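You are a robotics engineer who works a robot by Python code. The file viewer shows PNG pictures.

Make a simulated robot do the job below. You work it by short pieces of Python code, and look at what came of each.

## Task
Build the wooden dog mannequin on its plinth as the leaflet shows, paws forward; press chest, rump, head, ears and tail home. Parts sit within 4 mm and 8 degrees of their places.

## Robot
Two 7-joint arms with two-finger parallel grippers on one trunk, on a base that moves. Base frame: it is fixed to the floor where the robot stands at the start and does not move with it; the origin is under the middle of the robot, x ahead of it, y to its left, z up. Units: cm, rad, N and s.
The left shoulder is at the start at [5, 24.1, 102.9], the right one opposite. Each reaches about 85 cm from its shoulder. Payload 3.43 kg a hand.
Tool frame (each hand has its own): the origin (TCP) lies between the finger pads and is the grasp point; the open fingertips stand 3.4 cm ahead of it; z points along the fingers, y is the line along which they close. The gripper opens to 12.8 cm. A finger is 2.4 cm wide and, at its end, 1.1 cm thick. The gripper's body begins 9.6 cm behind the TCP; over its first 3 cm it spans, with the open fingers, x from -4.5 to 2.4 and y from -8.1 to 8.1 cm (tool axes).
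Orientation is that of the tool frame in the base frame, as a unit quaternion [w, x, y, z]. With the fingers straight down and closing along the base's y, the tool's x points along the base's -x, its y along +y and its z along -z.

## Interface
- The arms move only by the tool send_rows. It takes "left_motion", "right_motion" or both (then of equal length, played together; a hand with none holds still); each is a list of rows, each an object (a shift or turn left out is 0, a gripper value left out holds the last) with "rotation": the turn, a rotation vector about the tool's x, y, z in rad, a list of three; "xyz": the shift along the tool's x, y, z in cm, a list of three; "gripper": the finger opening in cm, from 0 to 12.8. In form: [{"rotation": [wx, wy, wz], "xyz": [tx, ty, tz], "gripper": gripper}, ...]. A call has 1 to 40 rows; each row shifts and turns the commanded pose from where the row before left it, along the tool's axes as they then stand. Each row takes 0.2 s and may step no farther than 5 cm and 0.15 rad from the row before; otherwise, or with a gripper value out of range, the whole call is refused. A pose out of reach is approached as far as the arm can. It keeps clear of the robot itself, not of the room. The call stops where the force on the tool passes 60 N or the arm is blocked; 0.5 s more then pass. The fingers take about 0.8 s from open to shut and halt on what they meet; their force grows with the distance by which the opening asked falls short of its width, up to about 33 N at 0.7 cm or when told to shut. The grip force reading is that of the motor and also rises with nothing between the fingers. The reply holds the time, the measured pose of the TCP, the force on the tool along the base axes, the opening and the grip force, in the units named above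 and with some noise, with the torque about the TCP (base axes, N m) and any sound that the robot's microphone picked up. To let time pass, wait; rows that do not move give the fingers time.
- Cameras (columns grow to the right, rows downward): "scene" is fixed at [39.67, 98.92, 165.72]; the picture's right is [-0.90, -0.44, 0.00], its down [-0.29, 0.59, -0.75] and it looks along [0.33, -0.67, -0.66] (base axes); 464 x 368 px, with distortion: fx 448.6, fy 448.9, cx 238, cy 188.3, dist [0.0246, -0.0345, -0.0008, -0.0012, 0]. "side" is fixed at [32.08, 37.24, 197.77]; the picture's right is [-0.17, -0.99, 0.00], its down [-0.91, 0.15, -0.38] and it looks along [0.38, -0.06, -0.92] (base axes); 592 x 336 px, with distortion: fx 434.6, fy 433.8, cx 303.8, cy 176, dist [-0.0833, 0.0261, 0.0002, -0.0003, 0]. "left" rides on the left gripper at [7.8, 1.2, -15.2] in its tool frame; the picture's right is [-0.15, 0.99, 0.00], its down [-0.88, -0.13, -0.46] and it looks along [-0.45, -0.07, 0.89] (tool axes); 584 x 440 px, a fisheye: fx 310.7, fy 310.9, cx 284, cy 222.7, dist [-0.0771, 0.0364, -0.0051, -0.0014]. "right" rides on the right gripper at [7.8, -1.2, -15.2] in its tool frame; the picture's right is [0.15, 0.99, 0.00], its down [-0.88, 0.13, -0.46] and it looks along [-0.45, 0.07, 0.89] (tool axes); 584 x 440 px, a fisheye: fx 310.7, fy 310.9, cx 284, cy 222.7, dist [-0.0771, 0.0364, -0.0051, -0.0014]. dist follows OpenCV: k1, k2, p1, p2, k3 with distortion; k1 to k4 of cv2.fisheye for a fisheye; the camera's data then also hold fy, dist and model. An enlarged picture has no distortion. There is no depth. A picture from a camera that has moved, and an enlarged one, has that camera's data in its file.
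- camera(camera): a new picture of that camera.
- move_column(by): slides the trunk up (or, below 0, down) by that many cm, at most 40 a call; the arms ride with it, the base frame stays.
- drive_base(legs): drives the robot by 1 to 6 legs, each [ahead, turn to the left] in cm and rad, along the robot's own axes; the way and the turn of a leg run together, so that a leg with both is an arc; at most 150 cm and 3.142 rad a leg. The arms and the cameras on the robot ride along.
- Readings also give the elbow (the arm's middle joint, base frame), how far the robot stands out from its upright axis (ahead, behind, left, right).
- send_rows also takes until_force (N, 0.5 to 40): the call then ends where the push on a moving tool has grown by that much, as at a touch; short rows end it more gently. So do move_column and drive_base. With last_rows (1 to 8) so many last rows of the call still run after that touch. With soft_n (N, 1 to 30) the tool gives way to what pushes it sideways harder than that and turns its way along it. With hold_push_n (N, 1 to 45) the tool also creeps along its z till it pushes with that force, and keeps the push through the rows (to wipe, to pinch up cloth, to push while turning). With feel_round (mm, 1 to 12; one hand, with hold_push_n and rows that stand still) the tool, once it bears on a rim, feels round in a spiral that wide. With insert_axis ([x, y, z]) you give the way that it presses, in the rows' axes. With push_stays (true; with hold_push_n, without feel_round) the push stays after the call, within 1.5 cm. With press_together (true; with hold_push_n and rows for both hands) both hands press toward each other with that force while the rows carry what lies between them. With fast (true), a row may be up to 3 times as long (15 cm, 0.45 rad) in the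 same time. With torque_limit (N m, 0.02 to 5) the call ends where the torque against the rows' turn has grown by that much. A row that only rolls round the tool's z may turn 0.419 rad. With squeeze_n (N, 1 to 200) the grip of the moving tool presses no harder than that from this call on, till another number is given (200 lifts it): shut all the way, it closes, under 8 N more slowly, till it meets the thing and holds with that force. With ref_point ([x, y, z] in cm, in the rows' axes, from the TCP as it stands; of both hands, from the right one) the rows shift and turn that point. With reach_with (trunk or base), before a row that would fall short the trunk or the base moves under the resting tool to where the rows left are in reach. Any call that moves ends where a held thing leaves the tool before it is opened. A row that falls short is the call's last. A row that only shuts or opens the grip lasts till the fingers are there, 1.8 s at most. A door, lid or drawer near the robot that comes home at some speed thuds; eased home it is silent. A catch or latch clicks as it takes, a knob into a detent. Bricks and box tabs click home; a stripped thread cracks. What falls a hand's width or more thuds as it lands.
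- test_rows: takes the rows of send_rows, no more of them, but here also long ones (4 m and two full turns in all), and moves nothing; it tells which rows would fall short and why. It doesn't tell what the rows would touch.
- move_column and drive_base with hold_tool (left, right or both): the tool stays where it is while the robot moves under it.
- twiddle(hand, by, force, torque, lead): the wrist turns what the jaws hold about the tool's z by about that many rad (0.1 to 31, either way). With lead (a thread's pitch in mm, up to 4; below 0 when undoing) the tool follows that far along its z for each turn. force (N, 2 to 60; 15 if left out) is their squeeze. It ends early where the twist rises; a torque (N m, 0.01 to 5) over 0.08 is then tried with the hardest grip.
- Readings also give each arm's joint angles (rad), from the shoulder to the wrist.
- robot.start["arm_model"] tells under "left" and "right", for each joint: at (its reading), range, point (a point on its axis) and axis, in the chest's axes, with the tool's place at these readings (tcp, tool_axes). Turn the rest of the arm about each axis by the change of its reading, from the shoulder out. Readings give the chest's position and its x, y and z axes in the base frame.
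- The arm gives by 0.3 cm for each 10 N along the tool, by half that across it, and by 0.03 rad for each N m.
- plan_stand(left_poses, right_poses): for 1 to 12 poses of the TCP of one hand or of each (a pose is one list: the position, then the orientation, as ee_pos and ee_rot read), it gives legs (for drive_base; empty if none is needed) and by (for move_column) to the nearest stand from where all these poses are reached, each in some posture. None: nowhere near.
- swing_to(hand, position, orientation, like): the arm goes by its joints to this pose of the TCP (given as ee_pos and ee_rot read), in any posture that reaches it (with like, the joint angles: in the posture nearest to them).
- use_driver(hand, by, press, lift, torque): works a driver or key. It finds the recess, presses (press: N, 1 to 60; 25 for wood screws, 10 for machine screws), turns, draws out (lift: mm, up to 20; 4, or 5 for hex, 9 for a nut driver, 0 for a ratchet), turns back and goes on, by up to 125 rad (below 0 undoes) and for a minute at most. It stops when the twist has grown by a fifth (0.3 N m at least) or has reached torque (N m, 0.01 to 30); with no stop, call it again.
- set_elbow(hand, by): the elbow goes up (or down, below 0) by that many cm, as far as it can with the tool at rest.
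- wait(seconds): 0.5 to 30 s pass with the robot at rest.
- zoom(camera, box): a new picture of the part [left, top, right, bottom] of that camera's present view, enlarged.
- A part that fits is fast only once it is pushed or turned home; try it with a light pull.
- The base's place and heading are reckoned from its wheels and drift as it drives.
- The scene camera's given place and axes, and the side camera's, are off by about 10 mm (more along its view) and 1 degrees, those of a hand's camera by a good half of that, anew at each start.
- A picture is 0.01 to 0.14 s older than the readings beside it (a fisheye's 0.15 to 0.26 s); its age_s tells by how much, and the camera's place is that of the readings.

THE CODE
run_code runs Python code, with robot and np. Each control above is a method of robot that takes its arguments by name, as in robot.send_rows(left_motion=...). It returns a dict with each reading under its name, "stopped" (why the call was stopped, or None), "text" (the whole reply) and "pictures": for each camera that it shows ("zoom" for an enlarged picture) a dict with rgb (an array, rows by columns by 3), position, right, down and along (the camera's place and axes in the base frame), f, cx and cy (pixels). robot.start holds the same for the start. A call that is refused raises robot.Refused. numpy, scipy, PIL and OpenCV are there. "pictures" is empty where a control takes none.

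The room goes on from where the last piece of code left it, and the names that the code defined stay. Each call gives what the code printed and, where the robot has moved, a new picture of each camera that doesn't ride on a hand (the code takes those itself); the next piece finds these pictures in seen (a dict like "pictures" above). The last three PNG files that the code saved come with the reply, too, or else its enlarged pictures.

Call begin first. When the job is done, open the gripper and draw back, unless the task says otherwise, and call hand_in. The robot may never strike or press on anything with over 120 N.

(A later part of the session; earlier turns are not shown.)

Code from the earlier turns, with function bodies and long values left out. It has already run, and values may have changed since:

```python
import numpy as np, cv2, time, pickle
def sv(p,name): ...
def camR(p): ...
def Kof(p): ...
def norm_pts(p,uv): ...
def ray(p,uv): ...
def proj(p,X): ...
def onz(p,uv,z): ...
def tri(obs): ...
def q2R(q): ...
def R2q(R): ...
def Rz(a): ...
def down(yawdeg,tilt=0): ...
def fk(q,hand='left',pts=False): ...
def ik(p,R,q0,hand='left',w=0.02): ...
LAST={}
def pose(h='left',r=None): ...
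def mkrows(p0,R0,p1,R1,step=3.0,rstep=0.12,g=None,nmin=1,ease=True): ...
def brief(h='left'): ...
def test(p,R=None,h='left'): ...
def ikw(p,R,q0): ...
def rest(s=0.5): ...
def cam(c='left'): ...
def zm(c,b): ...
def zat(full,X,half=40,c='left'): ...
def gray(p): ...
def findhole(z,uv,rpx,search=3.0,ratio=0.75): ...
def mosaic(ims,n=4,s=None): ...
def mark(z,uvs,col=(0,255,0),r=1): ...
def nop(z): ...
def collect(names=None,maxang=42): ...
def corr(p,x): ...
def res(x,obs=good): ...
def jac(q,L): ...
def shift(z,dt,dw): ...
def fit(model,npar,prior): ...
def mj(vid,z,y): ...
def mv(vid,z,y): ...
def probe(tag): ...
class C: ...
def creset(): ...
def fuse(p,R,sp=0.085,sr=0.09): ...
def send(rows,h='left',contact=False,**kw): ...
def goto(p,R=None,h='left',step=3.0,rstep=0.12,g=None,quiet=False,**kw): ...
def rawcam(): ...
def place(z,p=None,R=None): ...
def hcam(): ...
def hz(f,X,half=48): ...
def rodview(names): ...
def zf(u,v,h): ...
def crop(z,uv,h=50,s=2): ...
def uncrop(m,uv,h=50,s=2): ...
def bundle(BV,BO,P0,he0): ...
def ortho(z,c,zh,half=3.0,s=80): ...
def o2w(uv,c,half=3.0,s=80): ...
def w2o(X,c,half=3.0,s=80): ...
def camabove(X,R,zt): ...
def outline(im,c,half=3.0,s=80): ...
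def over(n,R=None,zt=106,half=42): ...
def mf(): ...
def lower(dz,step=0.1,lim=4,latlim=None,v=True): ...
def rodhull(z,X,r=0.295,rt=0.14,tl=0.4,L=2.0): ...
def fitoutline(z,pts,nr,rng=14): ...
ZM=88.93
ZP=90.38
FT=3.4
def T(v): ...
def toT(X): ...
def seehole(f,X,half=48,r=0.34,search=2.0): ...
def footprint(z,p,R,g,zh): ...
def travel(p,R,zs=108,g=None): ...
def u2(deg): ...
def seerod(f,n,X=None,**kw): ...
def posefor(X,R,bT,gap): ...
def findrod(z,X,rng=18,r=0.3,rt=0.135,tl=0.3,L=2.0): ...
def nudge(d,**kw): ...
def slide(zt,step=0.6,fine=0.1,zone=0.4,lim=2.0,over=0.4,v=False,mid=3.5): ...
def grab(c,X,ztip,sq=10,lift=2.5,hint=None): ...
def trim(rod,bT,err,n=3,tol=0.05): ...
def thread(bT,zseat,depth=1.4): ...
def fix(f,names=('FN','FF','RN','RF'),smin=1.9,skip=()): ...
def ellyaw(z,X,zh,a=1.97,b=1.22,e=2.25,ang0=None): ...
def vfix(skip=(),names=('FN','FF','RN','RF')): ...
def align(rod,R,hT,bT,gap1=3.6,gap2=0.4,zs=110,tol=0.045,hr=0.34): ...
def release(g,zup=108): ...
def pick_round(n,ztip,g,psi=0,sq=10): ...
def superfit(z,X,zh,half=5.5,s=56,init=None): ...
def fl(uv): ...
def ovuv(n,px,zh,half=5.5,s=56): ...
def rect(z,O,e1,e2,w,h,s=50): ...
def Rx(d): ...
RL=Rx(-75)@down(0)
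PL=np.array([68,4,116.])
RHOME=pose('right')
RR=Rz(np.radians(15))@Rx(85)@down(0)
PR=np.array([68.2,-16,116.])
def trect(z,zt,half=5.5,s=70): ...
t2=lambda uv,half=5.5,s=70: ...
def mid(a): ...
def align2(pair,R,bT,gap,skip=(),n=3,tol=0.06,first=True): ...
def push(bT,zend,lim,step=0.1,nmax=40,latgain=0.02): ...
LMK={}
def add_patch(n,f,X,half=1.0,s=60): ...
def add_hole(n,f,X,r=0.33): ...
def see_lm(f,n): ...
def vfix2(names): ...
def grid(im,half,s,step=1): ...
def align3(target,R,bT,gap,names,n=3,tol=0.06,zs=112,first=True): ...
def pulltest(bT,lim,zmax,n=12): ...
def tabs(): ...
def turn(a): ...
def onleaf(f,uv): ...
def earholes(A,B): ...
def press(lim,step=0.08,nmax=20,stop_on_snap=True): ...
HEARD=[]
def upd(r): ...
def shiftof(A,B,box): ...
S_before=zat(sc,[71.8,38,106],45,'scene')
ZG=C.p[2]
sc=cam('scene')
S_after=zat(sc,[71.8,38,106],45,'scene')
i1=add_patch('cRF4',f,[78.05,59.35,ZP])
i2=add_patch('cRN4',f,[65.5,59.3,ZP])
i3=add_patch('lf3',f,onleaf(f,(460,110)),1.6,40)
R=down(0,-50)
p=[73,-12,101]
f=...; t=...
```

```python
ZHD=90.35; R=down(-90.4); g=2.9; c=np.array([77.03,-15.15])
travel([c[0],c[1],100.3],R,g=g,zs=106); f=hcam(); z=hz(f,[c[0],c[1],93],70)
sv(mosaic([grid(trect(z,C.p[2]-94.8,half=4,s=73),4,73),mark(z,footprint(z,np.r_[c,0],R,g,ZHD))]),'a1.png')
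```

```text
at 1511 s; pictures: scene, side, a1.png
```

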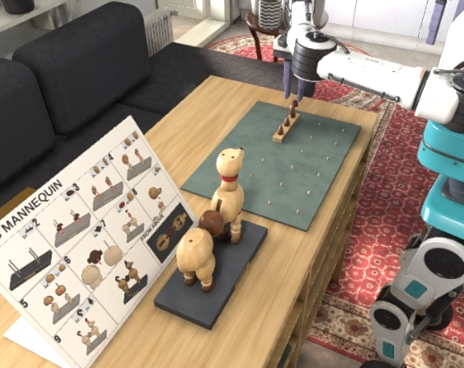

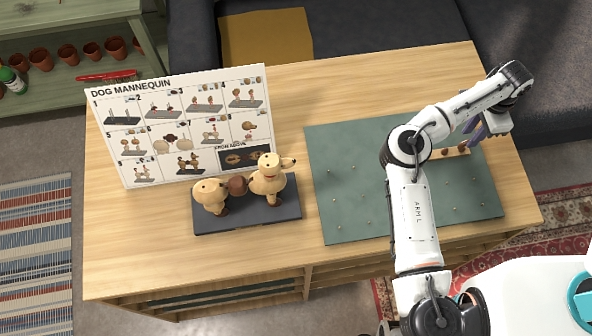

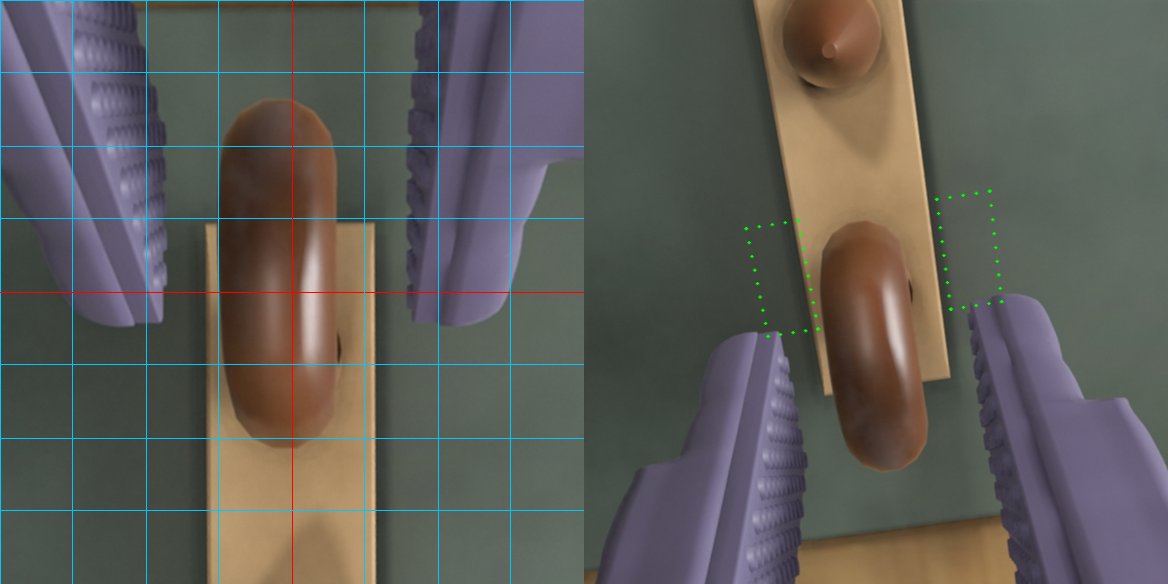

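```python
c2=T([0,-0.2,0]); goto([c2[0],c2[1],ZHD+0.25+FT],step=1.2,quiet=True); rest(); print(mf())
def tailcentre():
    f=hcam(); z=hz(f,T([0,0,0]),75); im=trect(z,C.p[2]-94.9,half=3.5,s=80); return im,z
im1,_=tailcentre(); row=im1[150:200].astype(float).mean(0); m=(row[:,0]-row[:,1])>12; idx=np.nonzero(m[180:380])[0]+180; yc=((idx.min()+idx.max())/2-279.5)/80; print('y centre',yc,(idx.max()-idx.min())/80)
if 0.06<abs(yc-0.02)<0.3: nudge(C.R@[0,(yc-0.02)*0.8,0])
zt_base=C.p[2]-ZHD
send([{'gripper':0.0}],squeeze_n=10); rest(0.8); print('grip',LAST['left_opening'],LAST['left_gripper_force'],mf()); im2,_=tailcentre()
for i in range(6):
    nudge([0,0,0.3]); F=mf(); print(F)
    if np.abs(F).max()>4: break
else: goto(C.p+[0,0,2],step=0.7,quiet=True)
rest(); im3,_=tailcentre(); sv(mosaic([grid(i,3.5,80,3) for i in (im1,im2,im3)],3),'a0.png')
```

```text
[0.09 0.08 0.59]
y centre 0.075 1.5375
grip 1.6 9.4 [ 0.33  0.11 -0.13]
[ 0.32 -0.26 -0.3 ]
[ 0.23  0.15 -0.18]
[ 0.66 -0.05  0.12]
[ 0.02 -0.2  -0.19]
[-0.01  0.2  -0.23]
[ 0.05  0.2  -0.07]
at 1523 s; pictures: scene, side, a0.png
```

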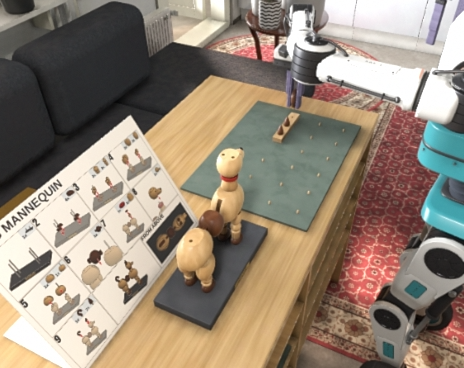

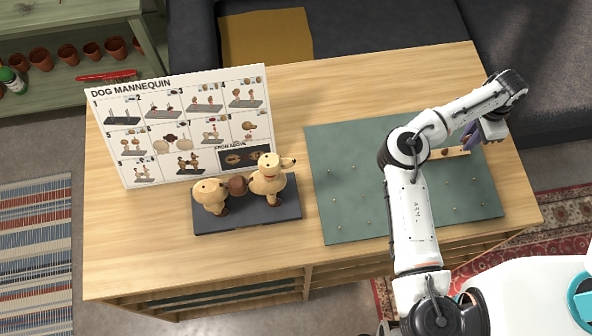

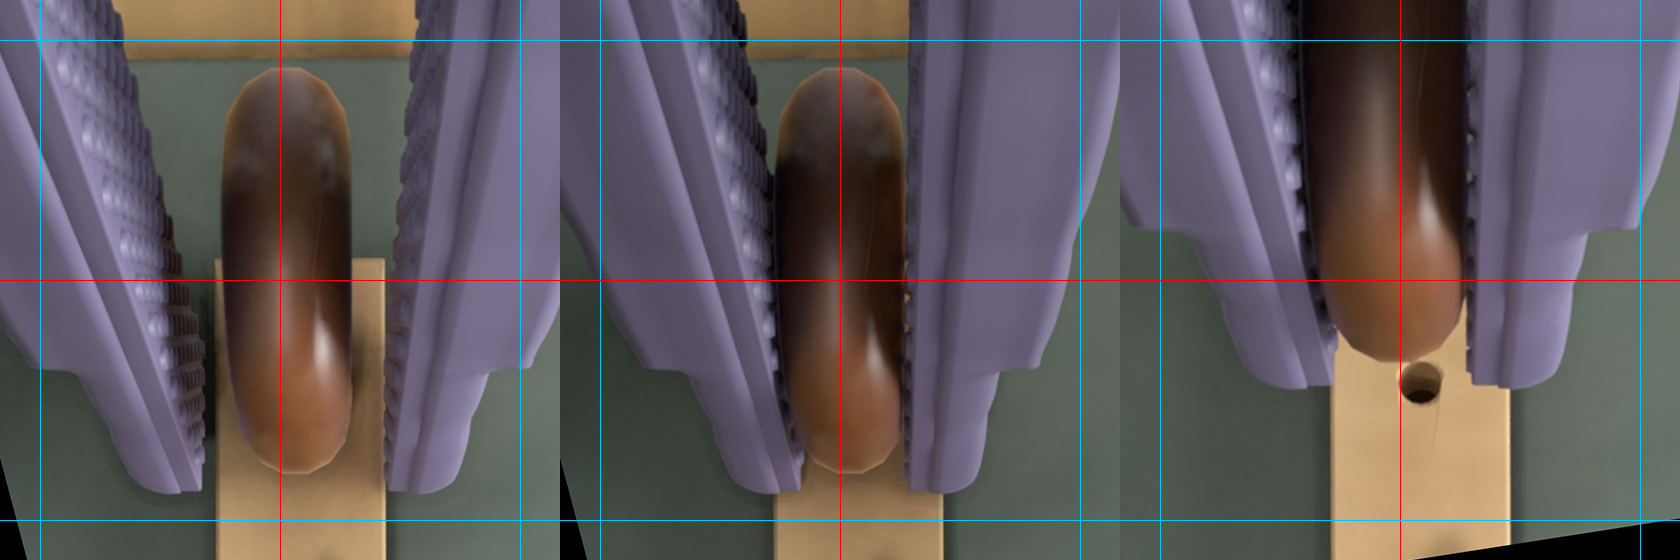

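```python
f=hcam(); X,rr,z,im=seehole(f,np.array([76.85,-15.42,ZHD]),r=0.33,search=3); print('holder hole',X,toT(X) if X is not None else None,rr)
HOLE_T=X; TAILREF=hz(f,T([0,0,0]),75)
goto([C.p[0],C.p[1],108],quiet=True); goto([73,-2,113],down(-10),quiet=True); turn(0.15)
goto(PL,RL,rstep=0.1,quiet=True); t=test(PR,RR,'right'); print(t)
if t.startswith('every'):
    goto(PR,RR,'right',quiet=True); rest(0.8)
    fr=cam('right'); zr=zat(fr,T([0,0,zt_base]),42,'right'); print(toT(zr['position']),zt_base)
    a=grid(trect(zr,zt_base,half=3,s=130),3,130,3); b=grid(trect(zr,3.4,half=3,s=130),3,130,3); UT=(zr,C.p.copy(),C.R.copy())
    goto(PL+[0,0,3],down(-90),quiet=True,rstep=0.1); goto(PL+[0,0,3],down(-175),quiet=True,rstep=0.12); rest(0.8)
    fr=cam('right'); zr2=zat(fr,T([0,0,zt_base]),42,'right'); print(toT(zr2['position']))
    sv(mosaic([a,b]),'a0.png'); sv(rect(zr2,T([0,0,zt_base+3]),C.R[:,0],-C.R[:,2],3,8,90),'a1.png')
```

```text
holder hole [ 76.964 -15.424  90.35 ] [-0.288  0.139  7.472] 0.33332287793652227
[24.72, -7.81, -0.027] None [ 71.5    5.18 112.97]
every row is in reach
[ 3.416 -9.681 35.638] 3.6439290106566915
[-6.536 36.422  2.84 ]
at 1546 s; pictures: scene, side, a0.png, a1.png
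```

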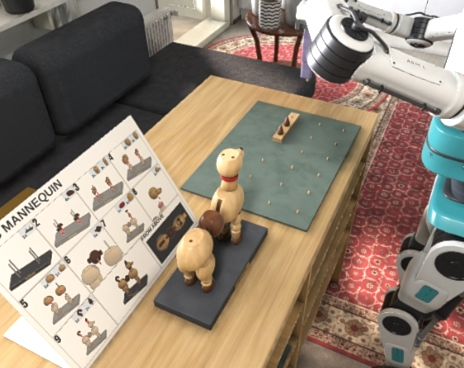

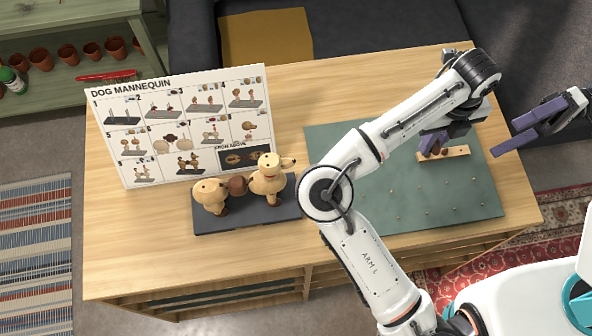

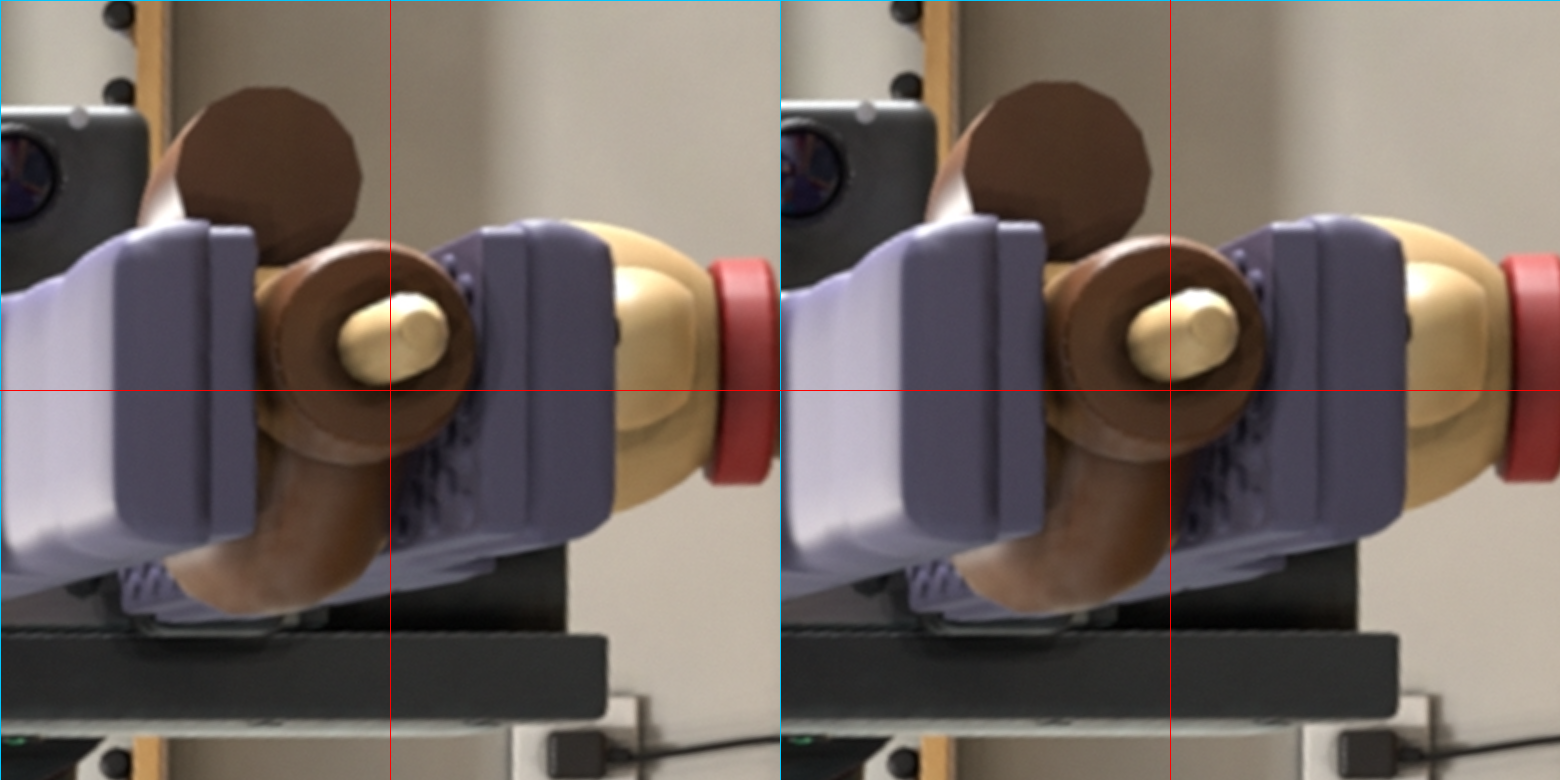

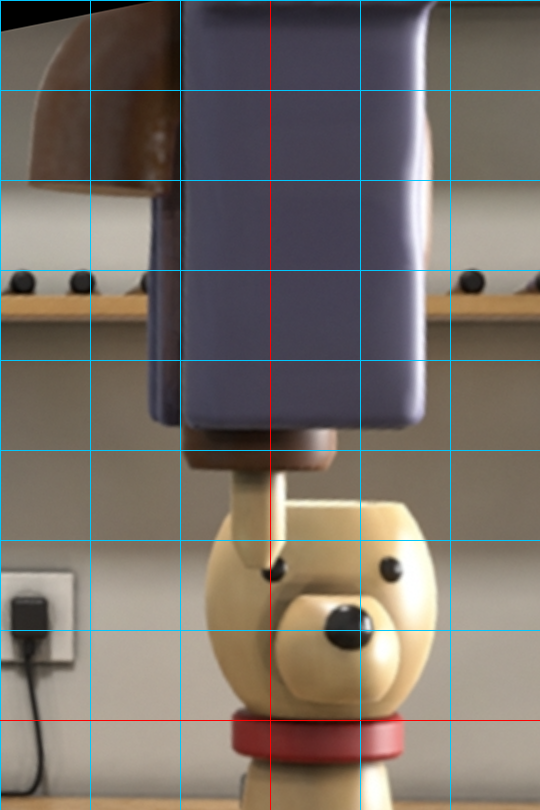

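```python
goto(RHOME[0]+[-4,-3,2],RHOME[1],'right',quiet=True)
goto([70,20,120.5],down(-95),quiet=True); goto([70,40,120.5],down(-90),quiet=True)
bT=np.array([-0.22,-0.01,4.9]); R=down(-89.8); TG=LMK['tail3'][1]
travel(posefor(TG,R,bT,5.5),R,zs=120.5)
p,Rr,im0,f=vfix2(['tail3','cRN4','cRF4','lf3'])
goto(posefor(TG+C.p-p,R,bT,0.5),R,step=0.8,quiet=True)
err,im,f=align3(TG,R,bT,0.5,['cRN4','cRF4','lf3'],first=False,tol=0.05)
z=hz(f,T([0,0,0]),75); print(shiftof(TAILREF,z,(230,200,350,400)))
sv(mosaic([mosaic([im0,im],1),z]),'a0.png')
sc=cam('scene'); sv(zat(sc,[71.8,53.3,106],36,'scene'),'a1.png')
```

```text
fix ['tail3', 'cRN4', 'cRF4', 'lf3'] dp [-0.057 -0.033  0.136] dw [-0.024 -0.037  0.187] res [-0.2 -0.   0.8  0.5 -1.3 -0.5  0.8  0.2]
fix ['cRN4', 'cRF4', 'lf3'] dp [-0.015 -0.036  0.003] dw [-0.009  0.013  0.249] res [ 0.1  0.4 -0.1 -0.3  0.   0. ]
err [-0.038  0.029 -0.377] tool yaw -89.54
(np.int64(-1), np.int64(-3), 0.88)
at 1561 s; pictures: scene, side, a0.png, a1.png
```

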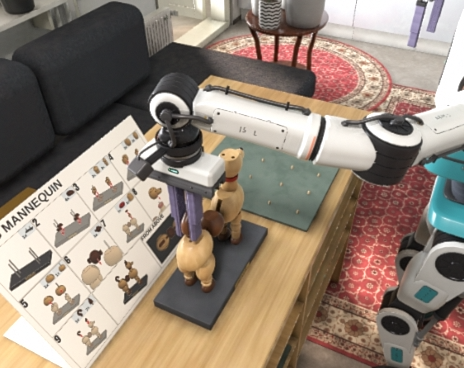

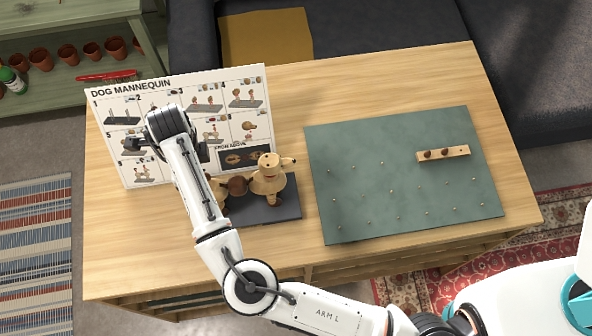

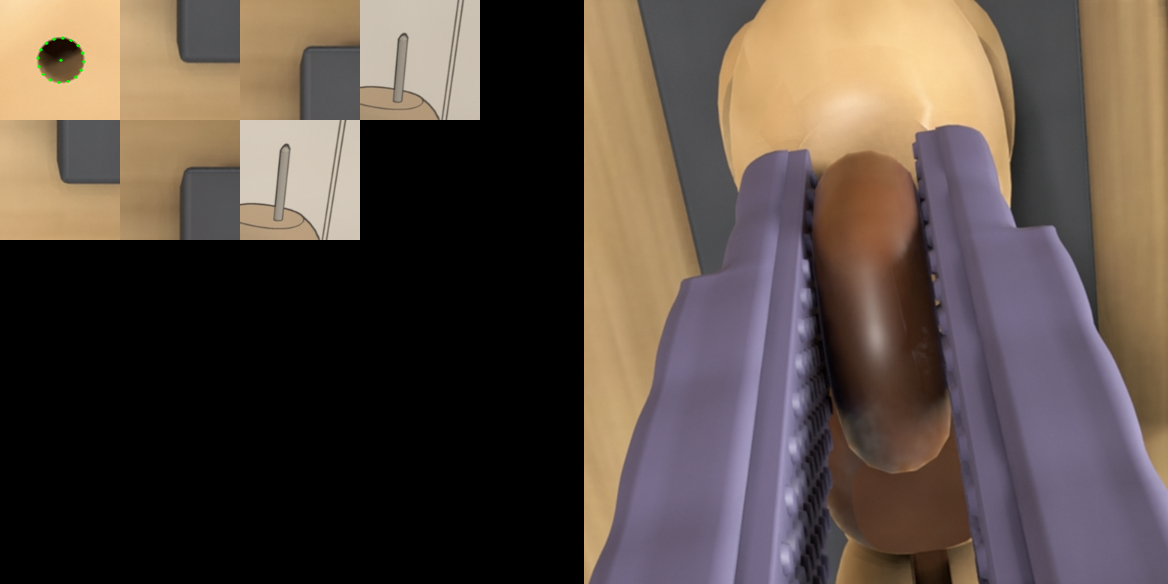

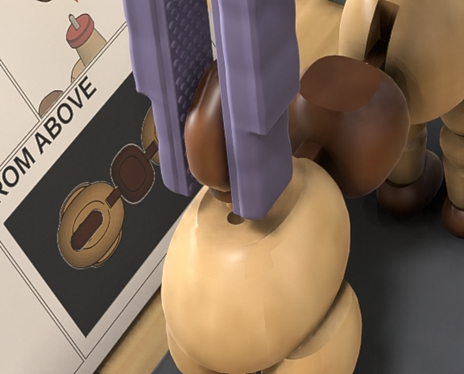

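```python
def insert(bT,zhole,L,early=1.5,lim=6.5,step=0.08):
    lat=np.zeros(3); n0=len(HEARD)
    for i in range(45):
        send([{'xyz':list(map(float,C.R.T@(lat+[0,0,-step])))}]+[{}]*4,contact=True); F=mf(); d=zhole-T(bT)[2]
        print('  depth',round(d,2),F,LAST['left_opening'])
        lat=np.r_[np.clip(F[:2]*0.015,-0.035,0.035),0]*(np.hypot(F[0],F[1])>0.8)
        if len(HEARD)>n0: return HEARD[n0:]
        if d<L-0.35 and F[2]>early: return 'blocked'
        if F[2]>lim or np.hypot(F[0],F[1])>3.5: return 'force'
        if d>L+0.7: return 'too deep'
nudge([-0.02,0.015,0])
print(insert(bT,104.85,1.09))
sc=cam('scene'); sv(zat(sc,[71.8,53.3,106],36,'scene'),'a1.png')
```

```text
depth -0.29 [-0.3   0.12 -0.25] 1.6
  depth -0.21 [ 0.17  0.02 -0.21] 1.6
  depth -0.13 [ 0.17 -0.14 -0.05] 1.6
  depth -0.05 [-0.08  0.02 -0.12] 1.6
  depth 0.03 [ 0.21  0.28 -0.12] 1.6
  depth 0.11 [-0.14  0.09 -0.31] 1.6
  depth 0.19 [ 0.16  0.09 -0.19] 1.6
  depth 0.27 [-0.15  0.05 -0.24] 1.6
  depth 0.35 [-0.2   0.38  0.16] 1.6
  depth 0.43 [-0.03  0.06  0.09] 1.6
  depth 0.51 [ 0.06  0.06 -0.28] 1.6
  depth 0.59 [ 0.1   0.14 -0.22] 1.6
  depth 0.67 [-0.03 -0.09 -0.11] 1.6
  depth 0.75 [ 0.11 -0.13 -0.2 ] 1.6
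  depth 0.83 [-0.03  0.1  -0.12] 1.6
  depth 0.91 [-0.07 -0.12 -0.15] 1.6
  depth 0.99 [ 0.02 -0.02 -0.28] 1.6
>> 1582.5 heard: snap
['heard: snap']
  depth 1.07 [-0.24 -0.28  1.21] 1.6
[(1582.5, 'heard: snap')]
at 1583 s; pictures: scene, side, a1.png
```

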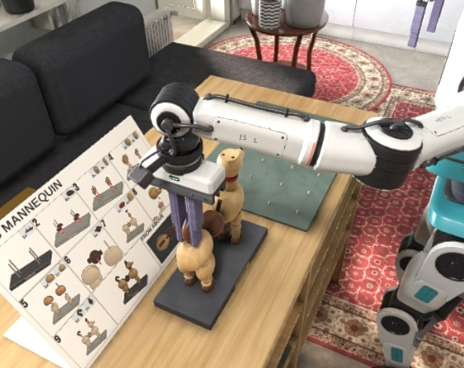

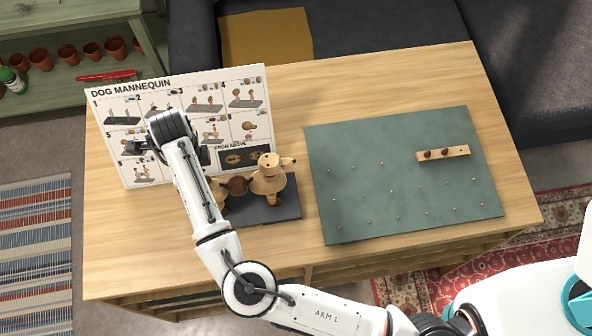

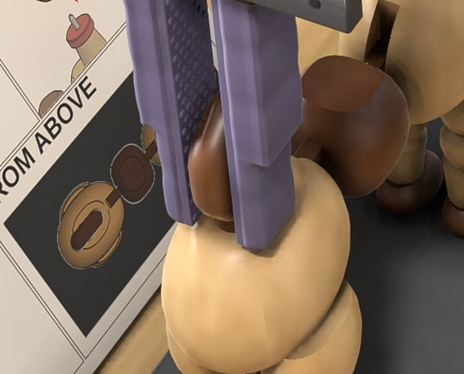

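```python
def lightpull(lim=1.0,n=6):
    for i in range(n):
        nudge([0,0,0.05]); F=mf(); print('  pull',F)
        if F[2]<-lim or np.hypot(F[0],F[1])>2: break
lightpull()
send([{'gripper':3.0}]+[{}]*3,contact=True); print(mf())
goto(C.p+[0,0,2],step=0.7,quiet=True); goto([C.p[0],C.p[1],120],step=2,quiet=True)
goto([76,52,120],down(0),quiet=True,g=6); p,Rr,im,f=vfix2(['cFN3','cRN3']); z=hz(f,[71.9,52,106],70); sv(grid(ortho(z,[71.87,53.37],109.5,half=5,s=58),5,58,1),'a0.png')
sc=cam('scene'); sv(zat(sc,[71.8,46,104],55,'scene'),'a1.png')
# teach pose for the ears
goto([71.85,38,121],quiet=True,g=2.0); goto([71.85,38,118.7],step=0.7,quiet=True); rest(); f=hcam(); sv(f,'a2.png'); print(HEARD)
```

```text
pull [0.01 0.2  0.08]
  pull [ 0.03 -0.28 -0.23]
  pull [-0.21 -0.24 -2.48]
[ 0.16 -0.33 -0.8 ]
['left hand out of reach, approached as far as the arm can: row 13 (row 13: the arm is stretched; short by 0.3 cm and 0.052 rad)']
cFN3 no match 0.92218786
fix ['cRN3'] dp [-0.061  0.031  0.003] dw [0.01  0.019 0.005] res [ 0.  -0.1]
[(1460.4, 'heard: snap'), (1582.5, 'heard: snap')]
at 1598 s; pictures: scene, side, a0.png, a1.png, a2.png
```

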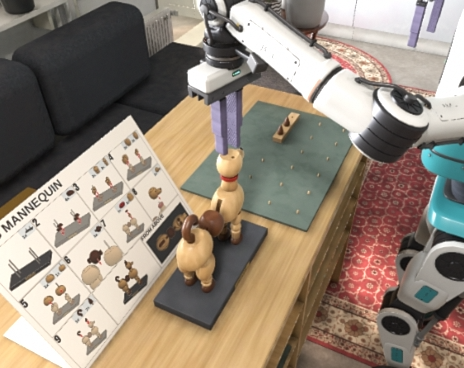

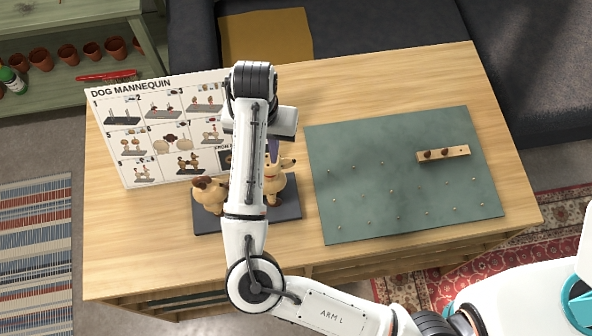

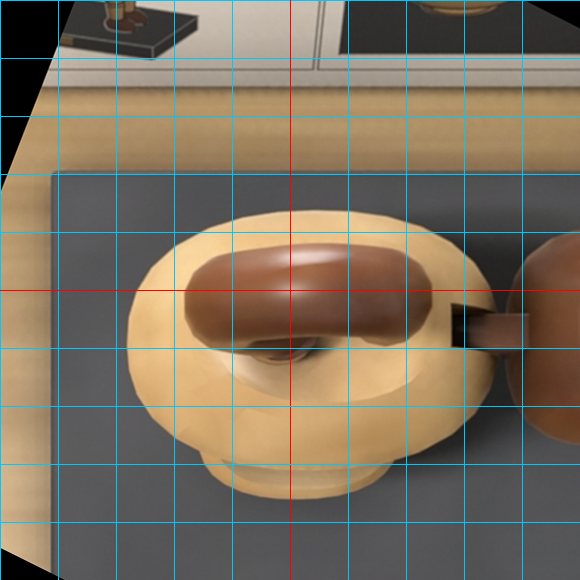

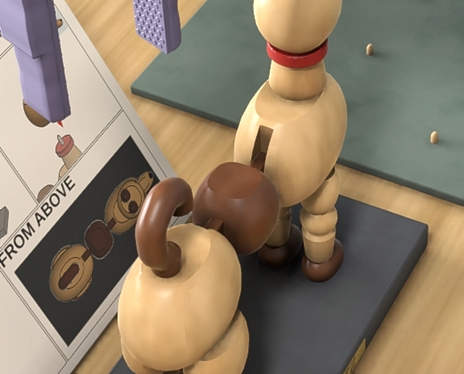

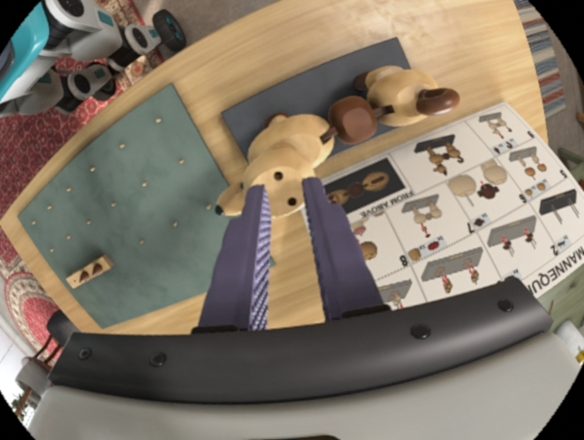

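```python
LMK['eN']=('hole',np.array([70.80,38.0,113.5]),0.33); LMK['eF']=('hole',np.array([72.90,38.0,113.5]),0.33)
TE={}; ims=[]
for k in ('F','N'):
    X=LMK['e'+k][1]
    goto([X[0],X[1],120.5],down(0),quiet=True); goto([X[0],X[1],118.8],step=0.6,quiet=True)
    p,Rr,im,f=vfix2(['eN','eF','cFN3','cRN3'])
    for kk in 'NF':
        c_,rr,z,im=seehole(f,LMK['e'+kk][1],r=0.33); print(k,kk,c_,rr); LMK['e'+kk+k]=('hole',c_,0.33)
    TE[k]=LMK['e'+k+k][1]
    ims+=[add_patch('cF'+k+'e',f,[65.55,31.4,ZP]),add_patch('cR'+k+'e',f,[65.5,59.3,ZP]),add_patch('no'+k,f,[71.87,32.6,111.2],0.9),add_patch('cs'+k,f,[71.93,41.9,105.2],0.8)]
sv(mosaic([f,mosaic(ims,4)]),'a0.png')
```

```text
fix ['eN', 'eF', 'cFN3', 'cRN3'] dp [-0.03  0.03 -0.14] dw [0.133 0.034 0.007] res [ 1.1  0.3 -1.4 -0.3  0.4  0.2  0.1 -0.5]
F N [ 70.795  37.993 113.5  ] 0.33200625060009514
F F [ 72.903  38.008 113.5  ] 0.33281241283970864
fix ['eN', 'eF', 'cFN3', 'cRN3'] dp [-0.064  0.112 -0.172] dw [-0.082 -0.18   0.108] res [ 1.  -0.5 -0.9  0.2 -0.4  1.   0.  -0.1]
N N [ 70.795  37.99  113.5  ] 0.3318584079425575
N F [ 72.899  38.006 113.5  ] 0.3317810668868269
at 1604 s; pictures: scene, side, a0.png
```

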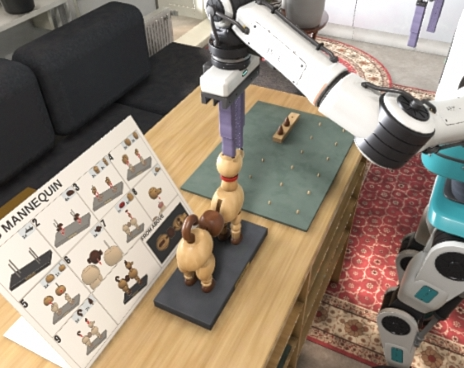

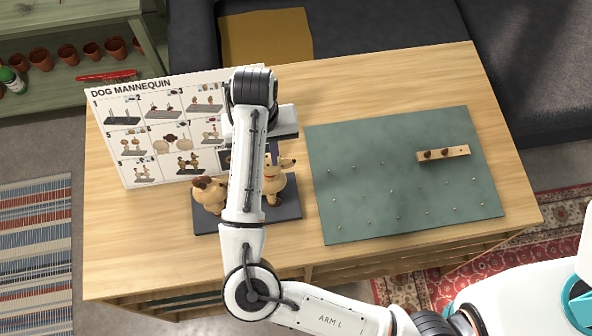

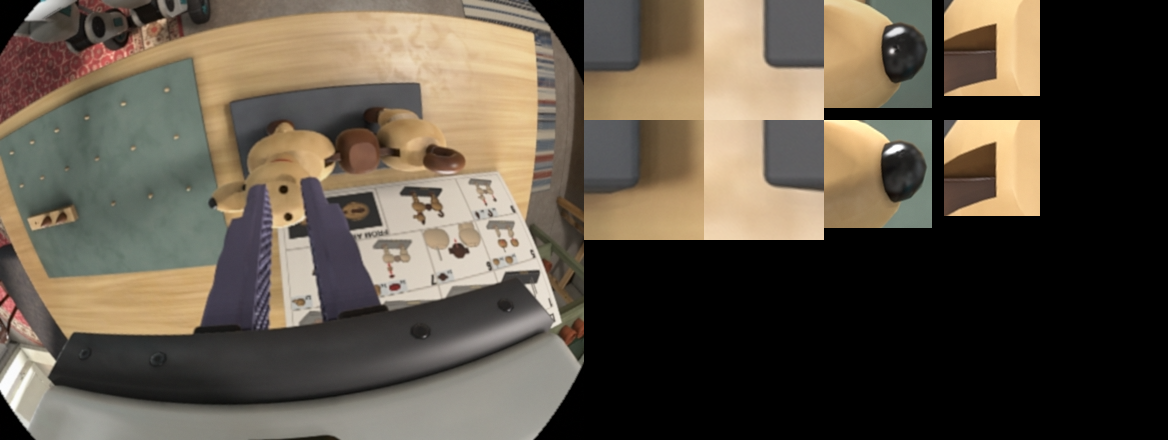

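```python
def seeapex(X):
    f=hcam(); z=hz(f,X-[0,0,1],40); im=ortho(z,X,X[2],half=1.6,s=150); return z,im
goto([C.p[0],C.p[1],121],quiet=True); goto([73,20,120],quiet=True,g=3.0)
E1=np.array([77.13,-5.32,93.36]); R=down(0); print(test([77.13,-10.3,106],R))
travel([E1[0],E1[1],97.6],R,zs=108); z,im=seeapex(E1); sv(mosaic([grid(im,1.6,150),mark(z,footprint(z,E1,R,3.0,ZHD))]),'a0.png')
```

```text
every row is in reach
at 1612 s; pictures: scene, side, a0.png
```

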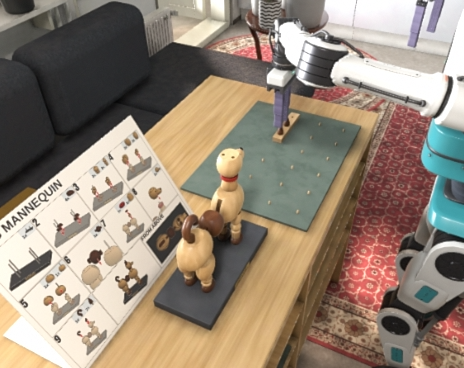

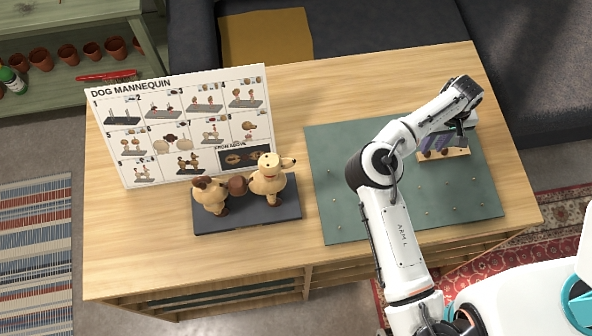

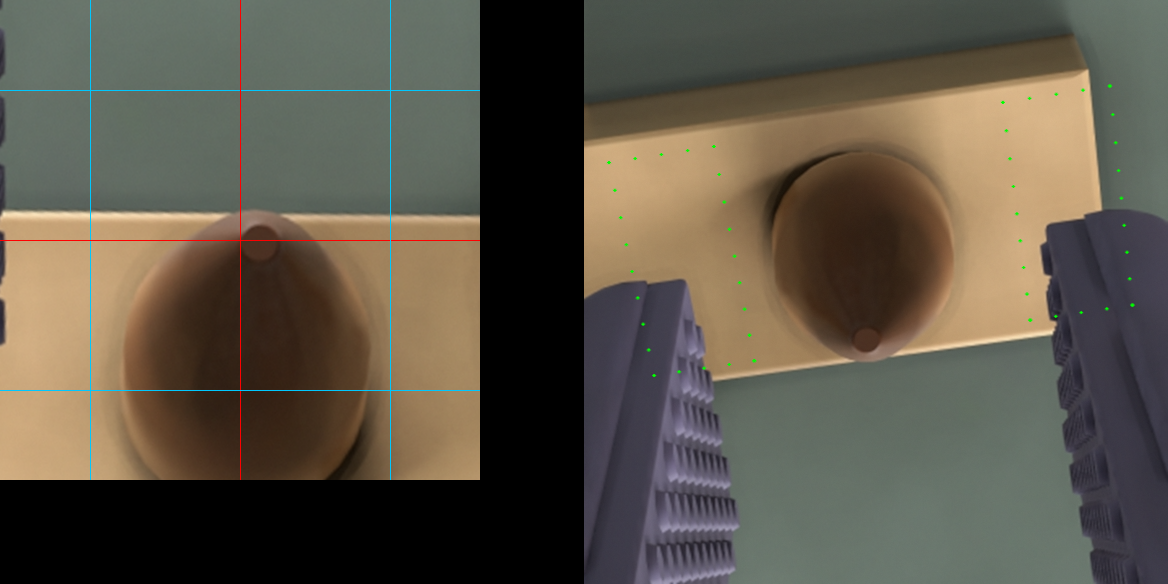

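```python
def earview(zt):
    f=hcam(); z=hz(f,T([0,0,1.8]),42); return grid(trect(z,zt,half=1.7,s=140),1.7,140)
def grab_ear(c):
    goto([c[0],c[1],ZHD+0.2+FT],step=1.0,quiet=True); rest(); print(mf()); za=C.p[2]-93.36
    i1=earview(za)
    send([{'gripper':0.0}],squeeze_n=8); rest(0.8); print('grip',LAST['left_opening'],LAST['left_gripper_force'],mf()); i2=earview(za)
    for i in range(6):
        nudge([0,0,0.3]); F=mf()
        if np.abs(F).max()>3: print('force',F); return None,None
    goto(C.p+[0,0,2.5],step=0.7,quiet=True); rest(); i3=earview(za); print(LAST['left_opening'])
    return za,mosaic([i1,i2,i3],3)
def showpin():
    goto([C.p[0],C.p[1],108],quiet=True); goto([70,4,114],down(0),quiet=True)
    goto(PL,RL,rstep=0.1,quiet=True); t=test(PR,RR,'right'); assert t.startswith('every'),t
    goto(PR,RR,'right',quiet=True); rest(0.8)
    fr=cam('right'); zr=zat(fr,T([0,0,4]),42,'right'); print(toT(zr['position']))
    b=grid(trect(zr,3.4,half=2.4,s=130),2.4,130,3); cam1=toT(zr['position'])
    goto(PL+[0,0,3],down(-90),quiet=True,rstep=0.1); rest(0.8)
    fr=cam('right'); zr2=zat(fr,T([0,0,3]),42,'right'); print(toT(zr2['position']))
    a=rect(zr2,T([0,0,6]),C.R[:,1],-C.R[:,2],2.4,6,90)
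    return mosaic([b,a])
za,im=grab_ear([77.11,-5.47]); sv(im,'a0.png')
sv(showpin(),'a1.png')
```

```text
[0.16 0.05 0.13]
grip 1.79 7.5 [-0.13 -0.14 -0.27]
1.79
[ 3.457 -9.758 35.368]
[-36.686  -3.452   2.745]
at 1640 s; pictures: scene, side, a0.png, a1.png
```

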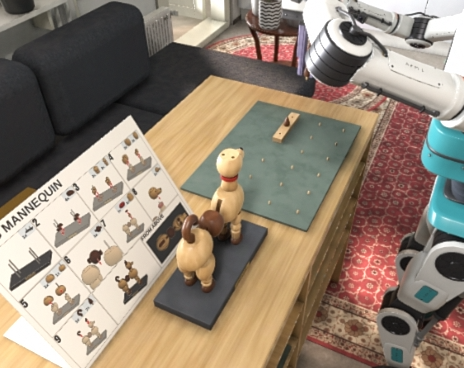

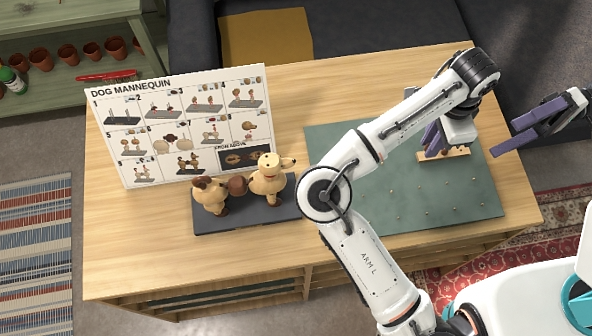

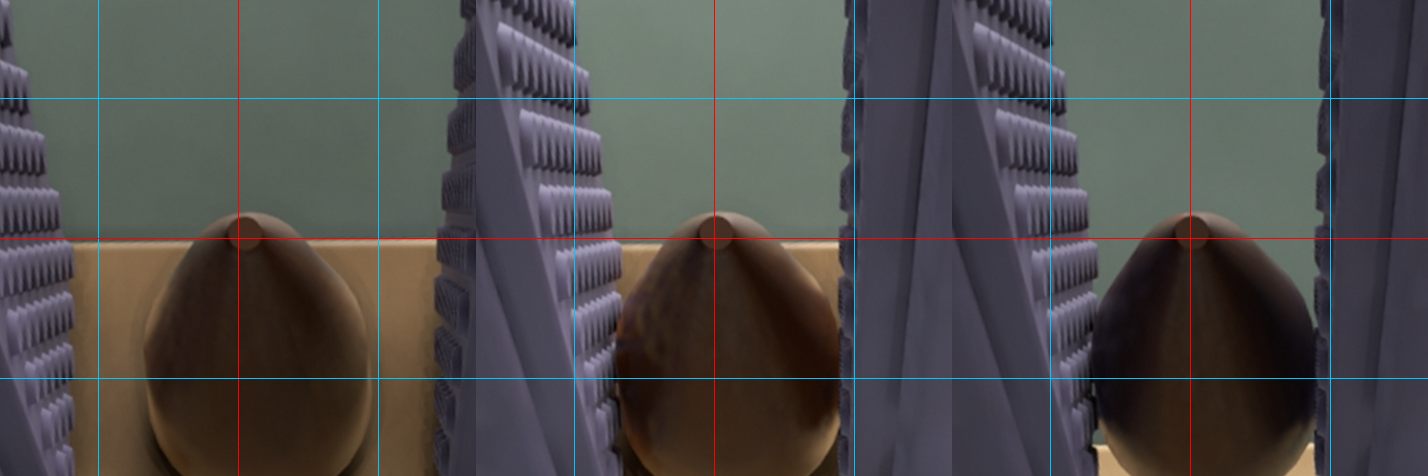

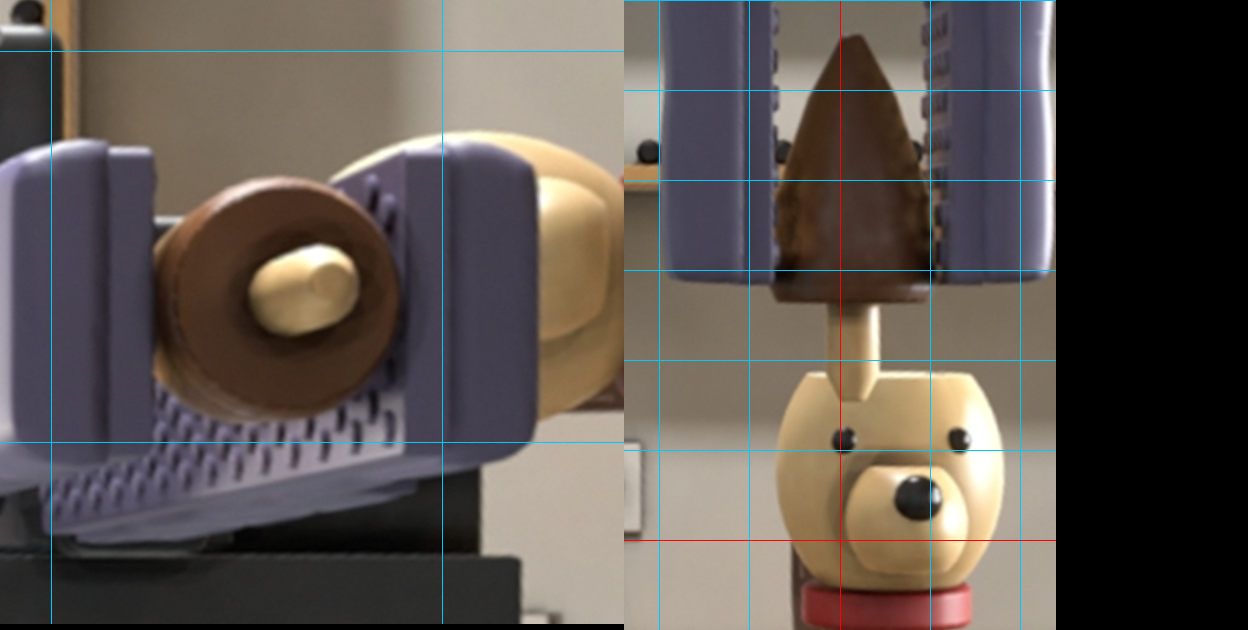

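```python
goto(RHOME[0]+[-4,-3,2],RHOME[1],'right',quiet=True)
goto([72,20,120.8],down(0),quiet=True)
bT=np.array([-0.025,0.0,4.72]); R=down(0); TG=TE['F']
goto(posefor(TG,R,bT,2.5),R,quiet=True); goto(posefor(TG,R,bT,0.65),R,quiet=True,step=0.6)
err,im,f=align3(TG,R,bT,0.6,['eNF','noF','csF','cFFe','cRFe'],first=False,tol=0.05)
sv(mosaic([mosaic([im,earview(za)],1),hz(f,T([0,0,4]),60)]),'a0.png')
sc=cam('scene'); sv(zat(sc,[71.8,38,114],32,'scene'),'a1.png')
```

```text
fix ['eNF', 'noF', 'csF', 'cFFe', 'cRFe'] dp [-0.033  0.067 -0.054] dw [ 0.167 -0.102 -0.185] res [-0.4 -0.3  0.2  0.   0.5  0.4  0.   0.   0.2  0.2]
err [ 0.004 -0.075 -0.635] tool yaw -0.27
fix ['eNF', 'noF', 'csF', 'cFFe', 'cRFe'] dp [-0.025  0.12  -0.057] dw [ 0.165 -0.09  -0.188] res [-0.1 -0.1 -0.  -0.1 -0.   0.2  0.2  0.2  0.3  0.2]
err [-0.006 -0.076 -0.632] tool yaw -0.28
fix ['eNF', 'noF', 'csF', 'cFFe', 'cRFe'] dp [-0.038  0.076 -0.068] dw [ 0.18  -0.058 -0.196] res [-0.1 -0.1 -0.1 -0.1 -0.1  0.1  0.4  0.1  0.3  0.1]
err [ 0.014  0.021 -0.621] tool yaw -0.29
at 1654 s; pictures: scene, side, a0.png, a1.png
```

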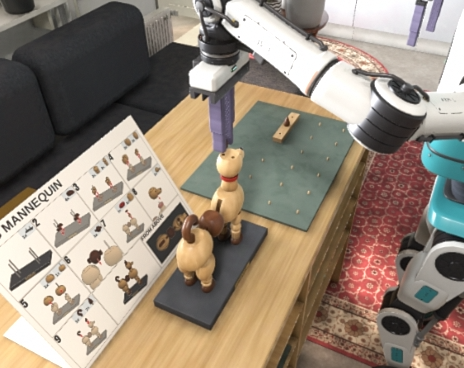

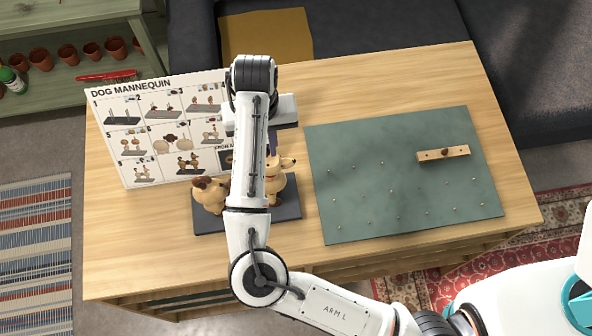

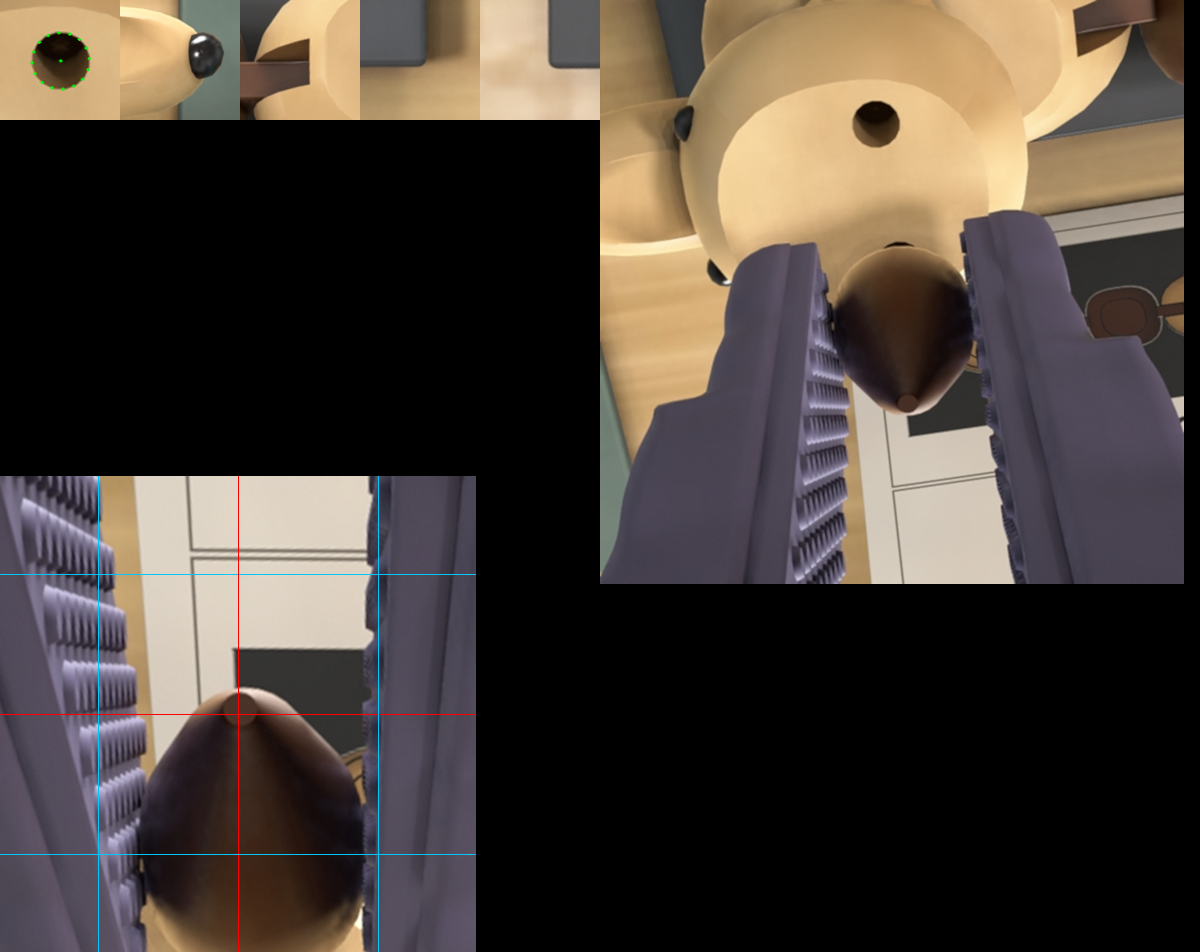

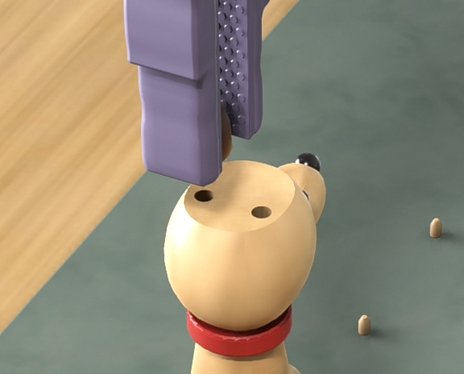

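```python
print(insert(bT,113.55,1.09,lim=5.0,step=0.07))
sc=cam('scene'); sv(zat(sc,[71.8,38,114],32,'scene'),'a1.png')
```

```text
depth -0.57 [ 0.15  0.25 -0.03] 1.79
  depth -0.5 [ 0.03  0.26 -0.29] 1.79
  depth -0.43 [-0.36  0.08  0.25] 1.79
  depth -0.36 [ 0.26 -0.22 -0.21] 1.79
  depth -0.29 [0.12 0.14 0.11] 1.79
  depth -0.22 [-0.25  0.19 -0.06] 1.79
  depth -0.15 [ 0.01  0.27 -0.14] 1.79
  depth -0.08 [-0.03  0.02 -0.27] 1.79
  depth -0.01 [-0.01 -0.26 -0.03] 1.79
  depth 0.06 [ 0.14  0.07 -0.19] 1.79
  depth 0.13 [-0.05  0.04  0.34] 1.79
  depth 0.2 [-0.05  0.03 -0.04] 1.79
  depth 0.27 [-0.23 -0.06 -0.03] 1.79
  depth 0.34 [-0.29  0.3  -0.44] 1.79
  depth 0.41 [ 0.03 -0.05 -0.06] 1.79
  depth 0.48 [ 0.    0.03 -0.1 ] 1.79
  depth 0.55 [-0.04  0.17 -0.07] 1.79
  depth 0.62 [-0.27  0.03 -0.05] 1.79
  depth 0.69 [ 0.   -0.02  0.09] 1.79
  depth 0.76 [ 0.06 -0.33 -0.15] 1.79
  depth 0.83 [ 0.14 -0.05 -0.09] 1.79
  depth 0.9 [-0.09  0.06  0.  ] 1.79
  depth 0.97 [ 0.05  0.15 -0.33] 1.79
  depth 1.04 [ 0.09  0.27 -0.15] 1.79
  depth 1.11 [0.14 0.04 0.03] 1.79
>> 1682.9 heard: snap
['heard: snap']
  depth 1.18 [ 0.63 -0.1   2.2 ] 1.79
[(1682.9, 'heard: snap')]
at 1683 s; pictures: scene, side, a1.png
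```

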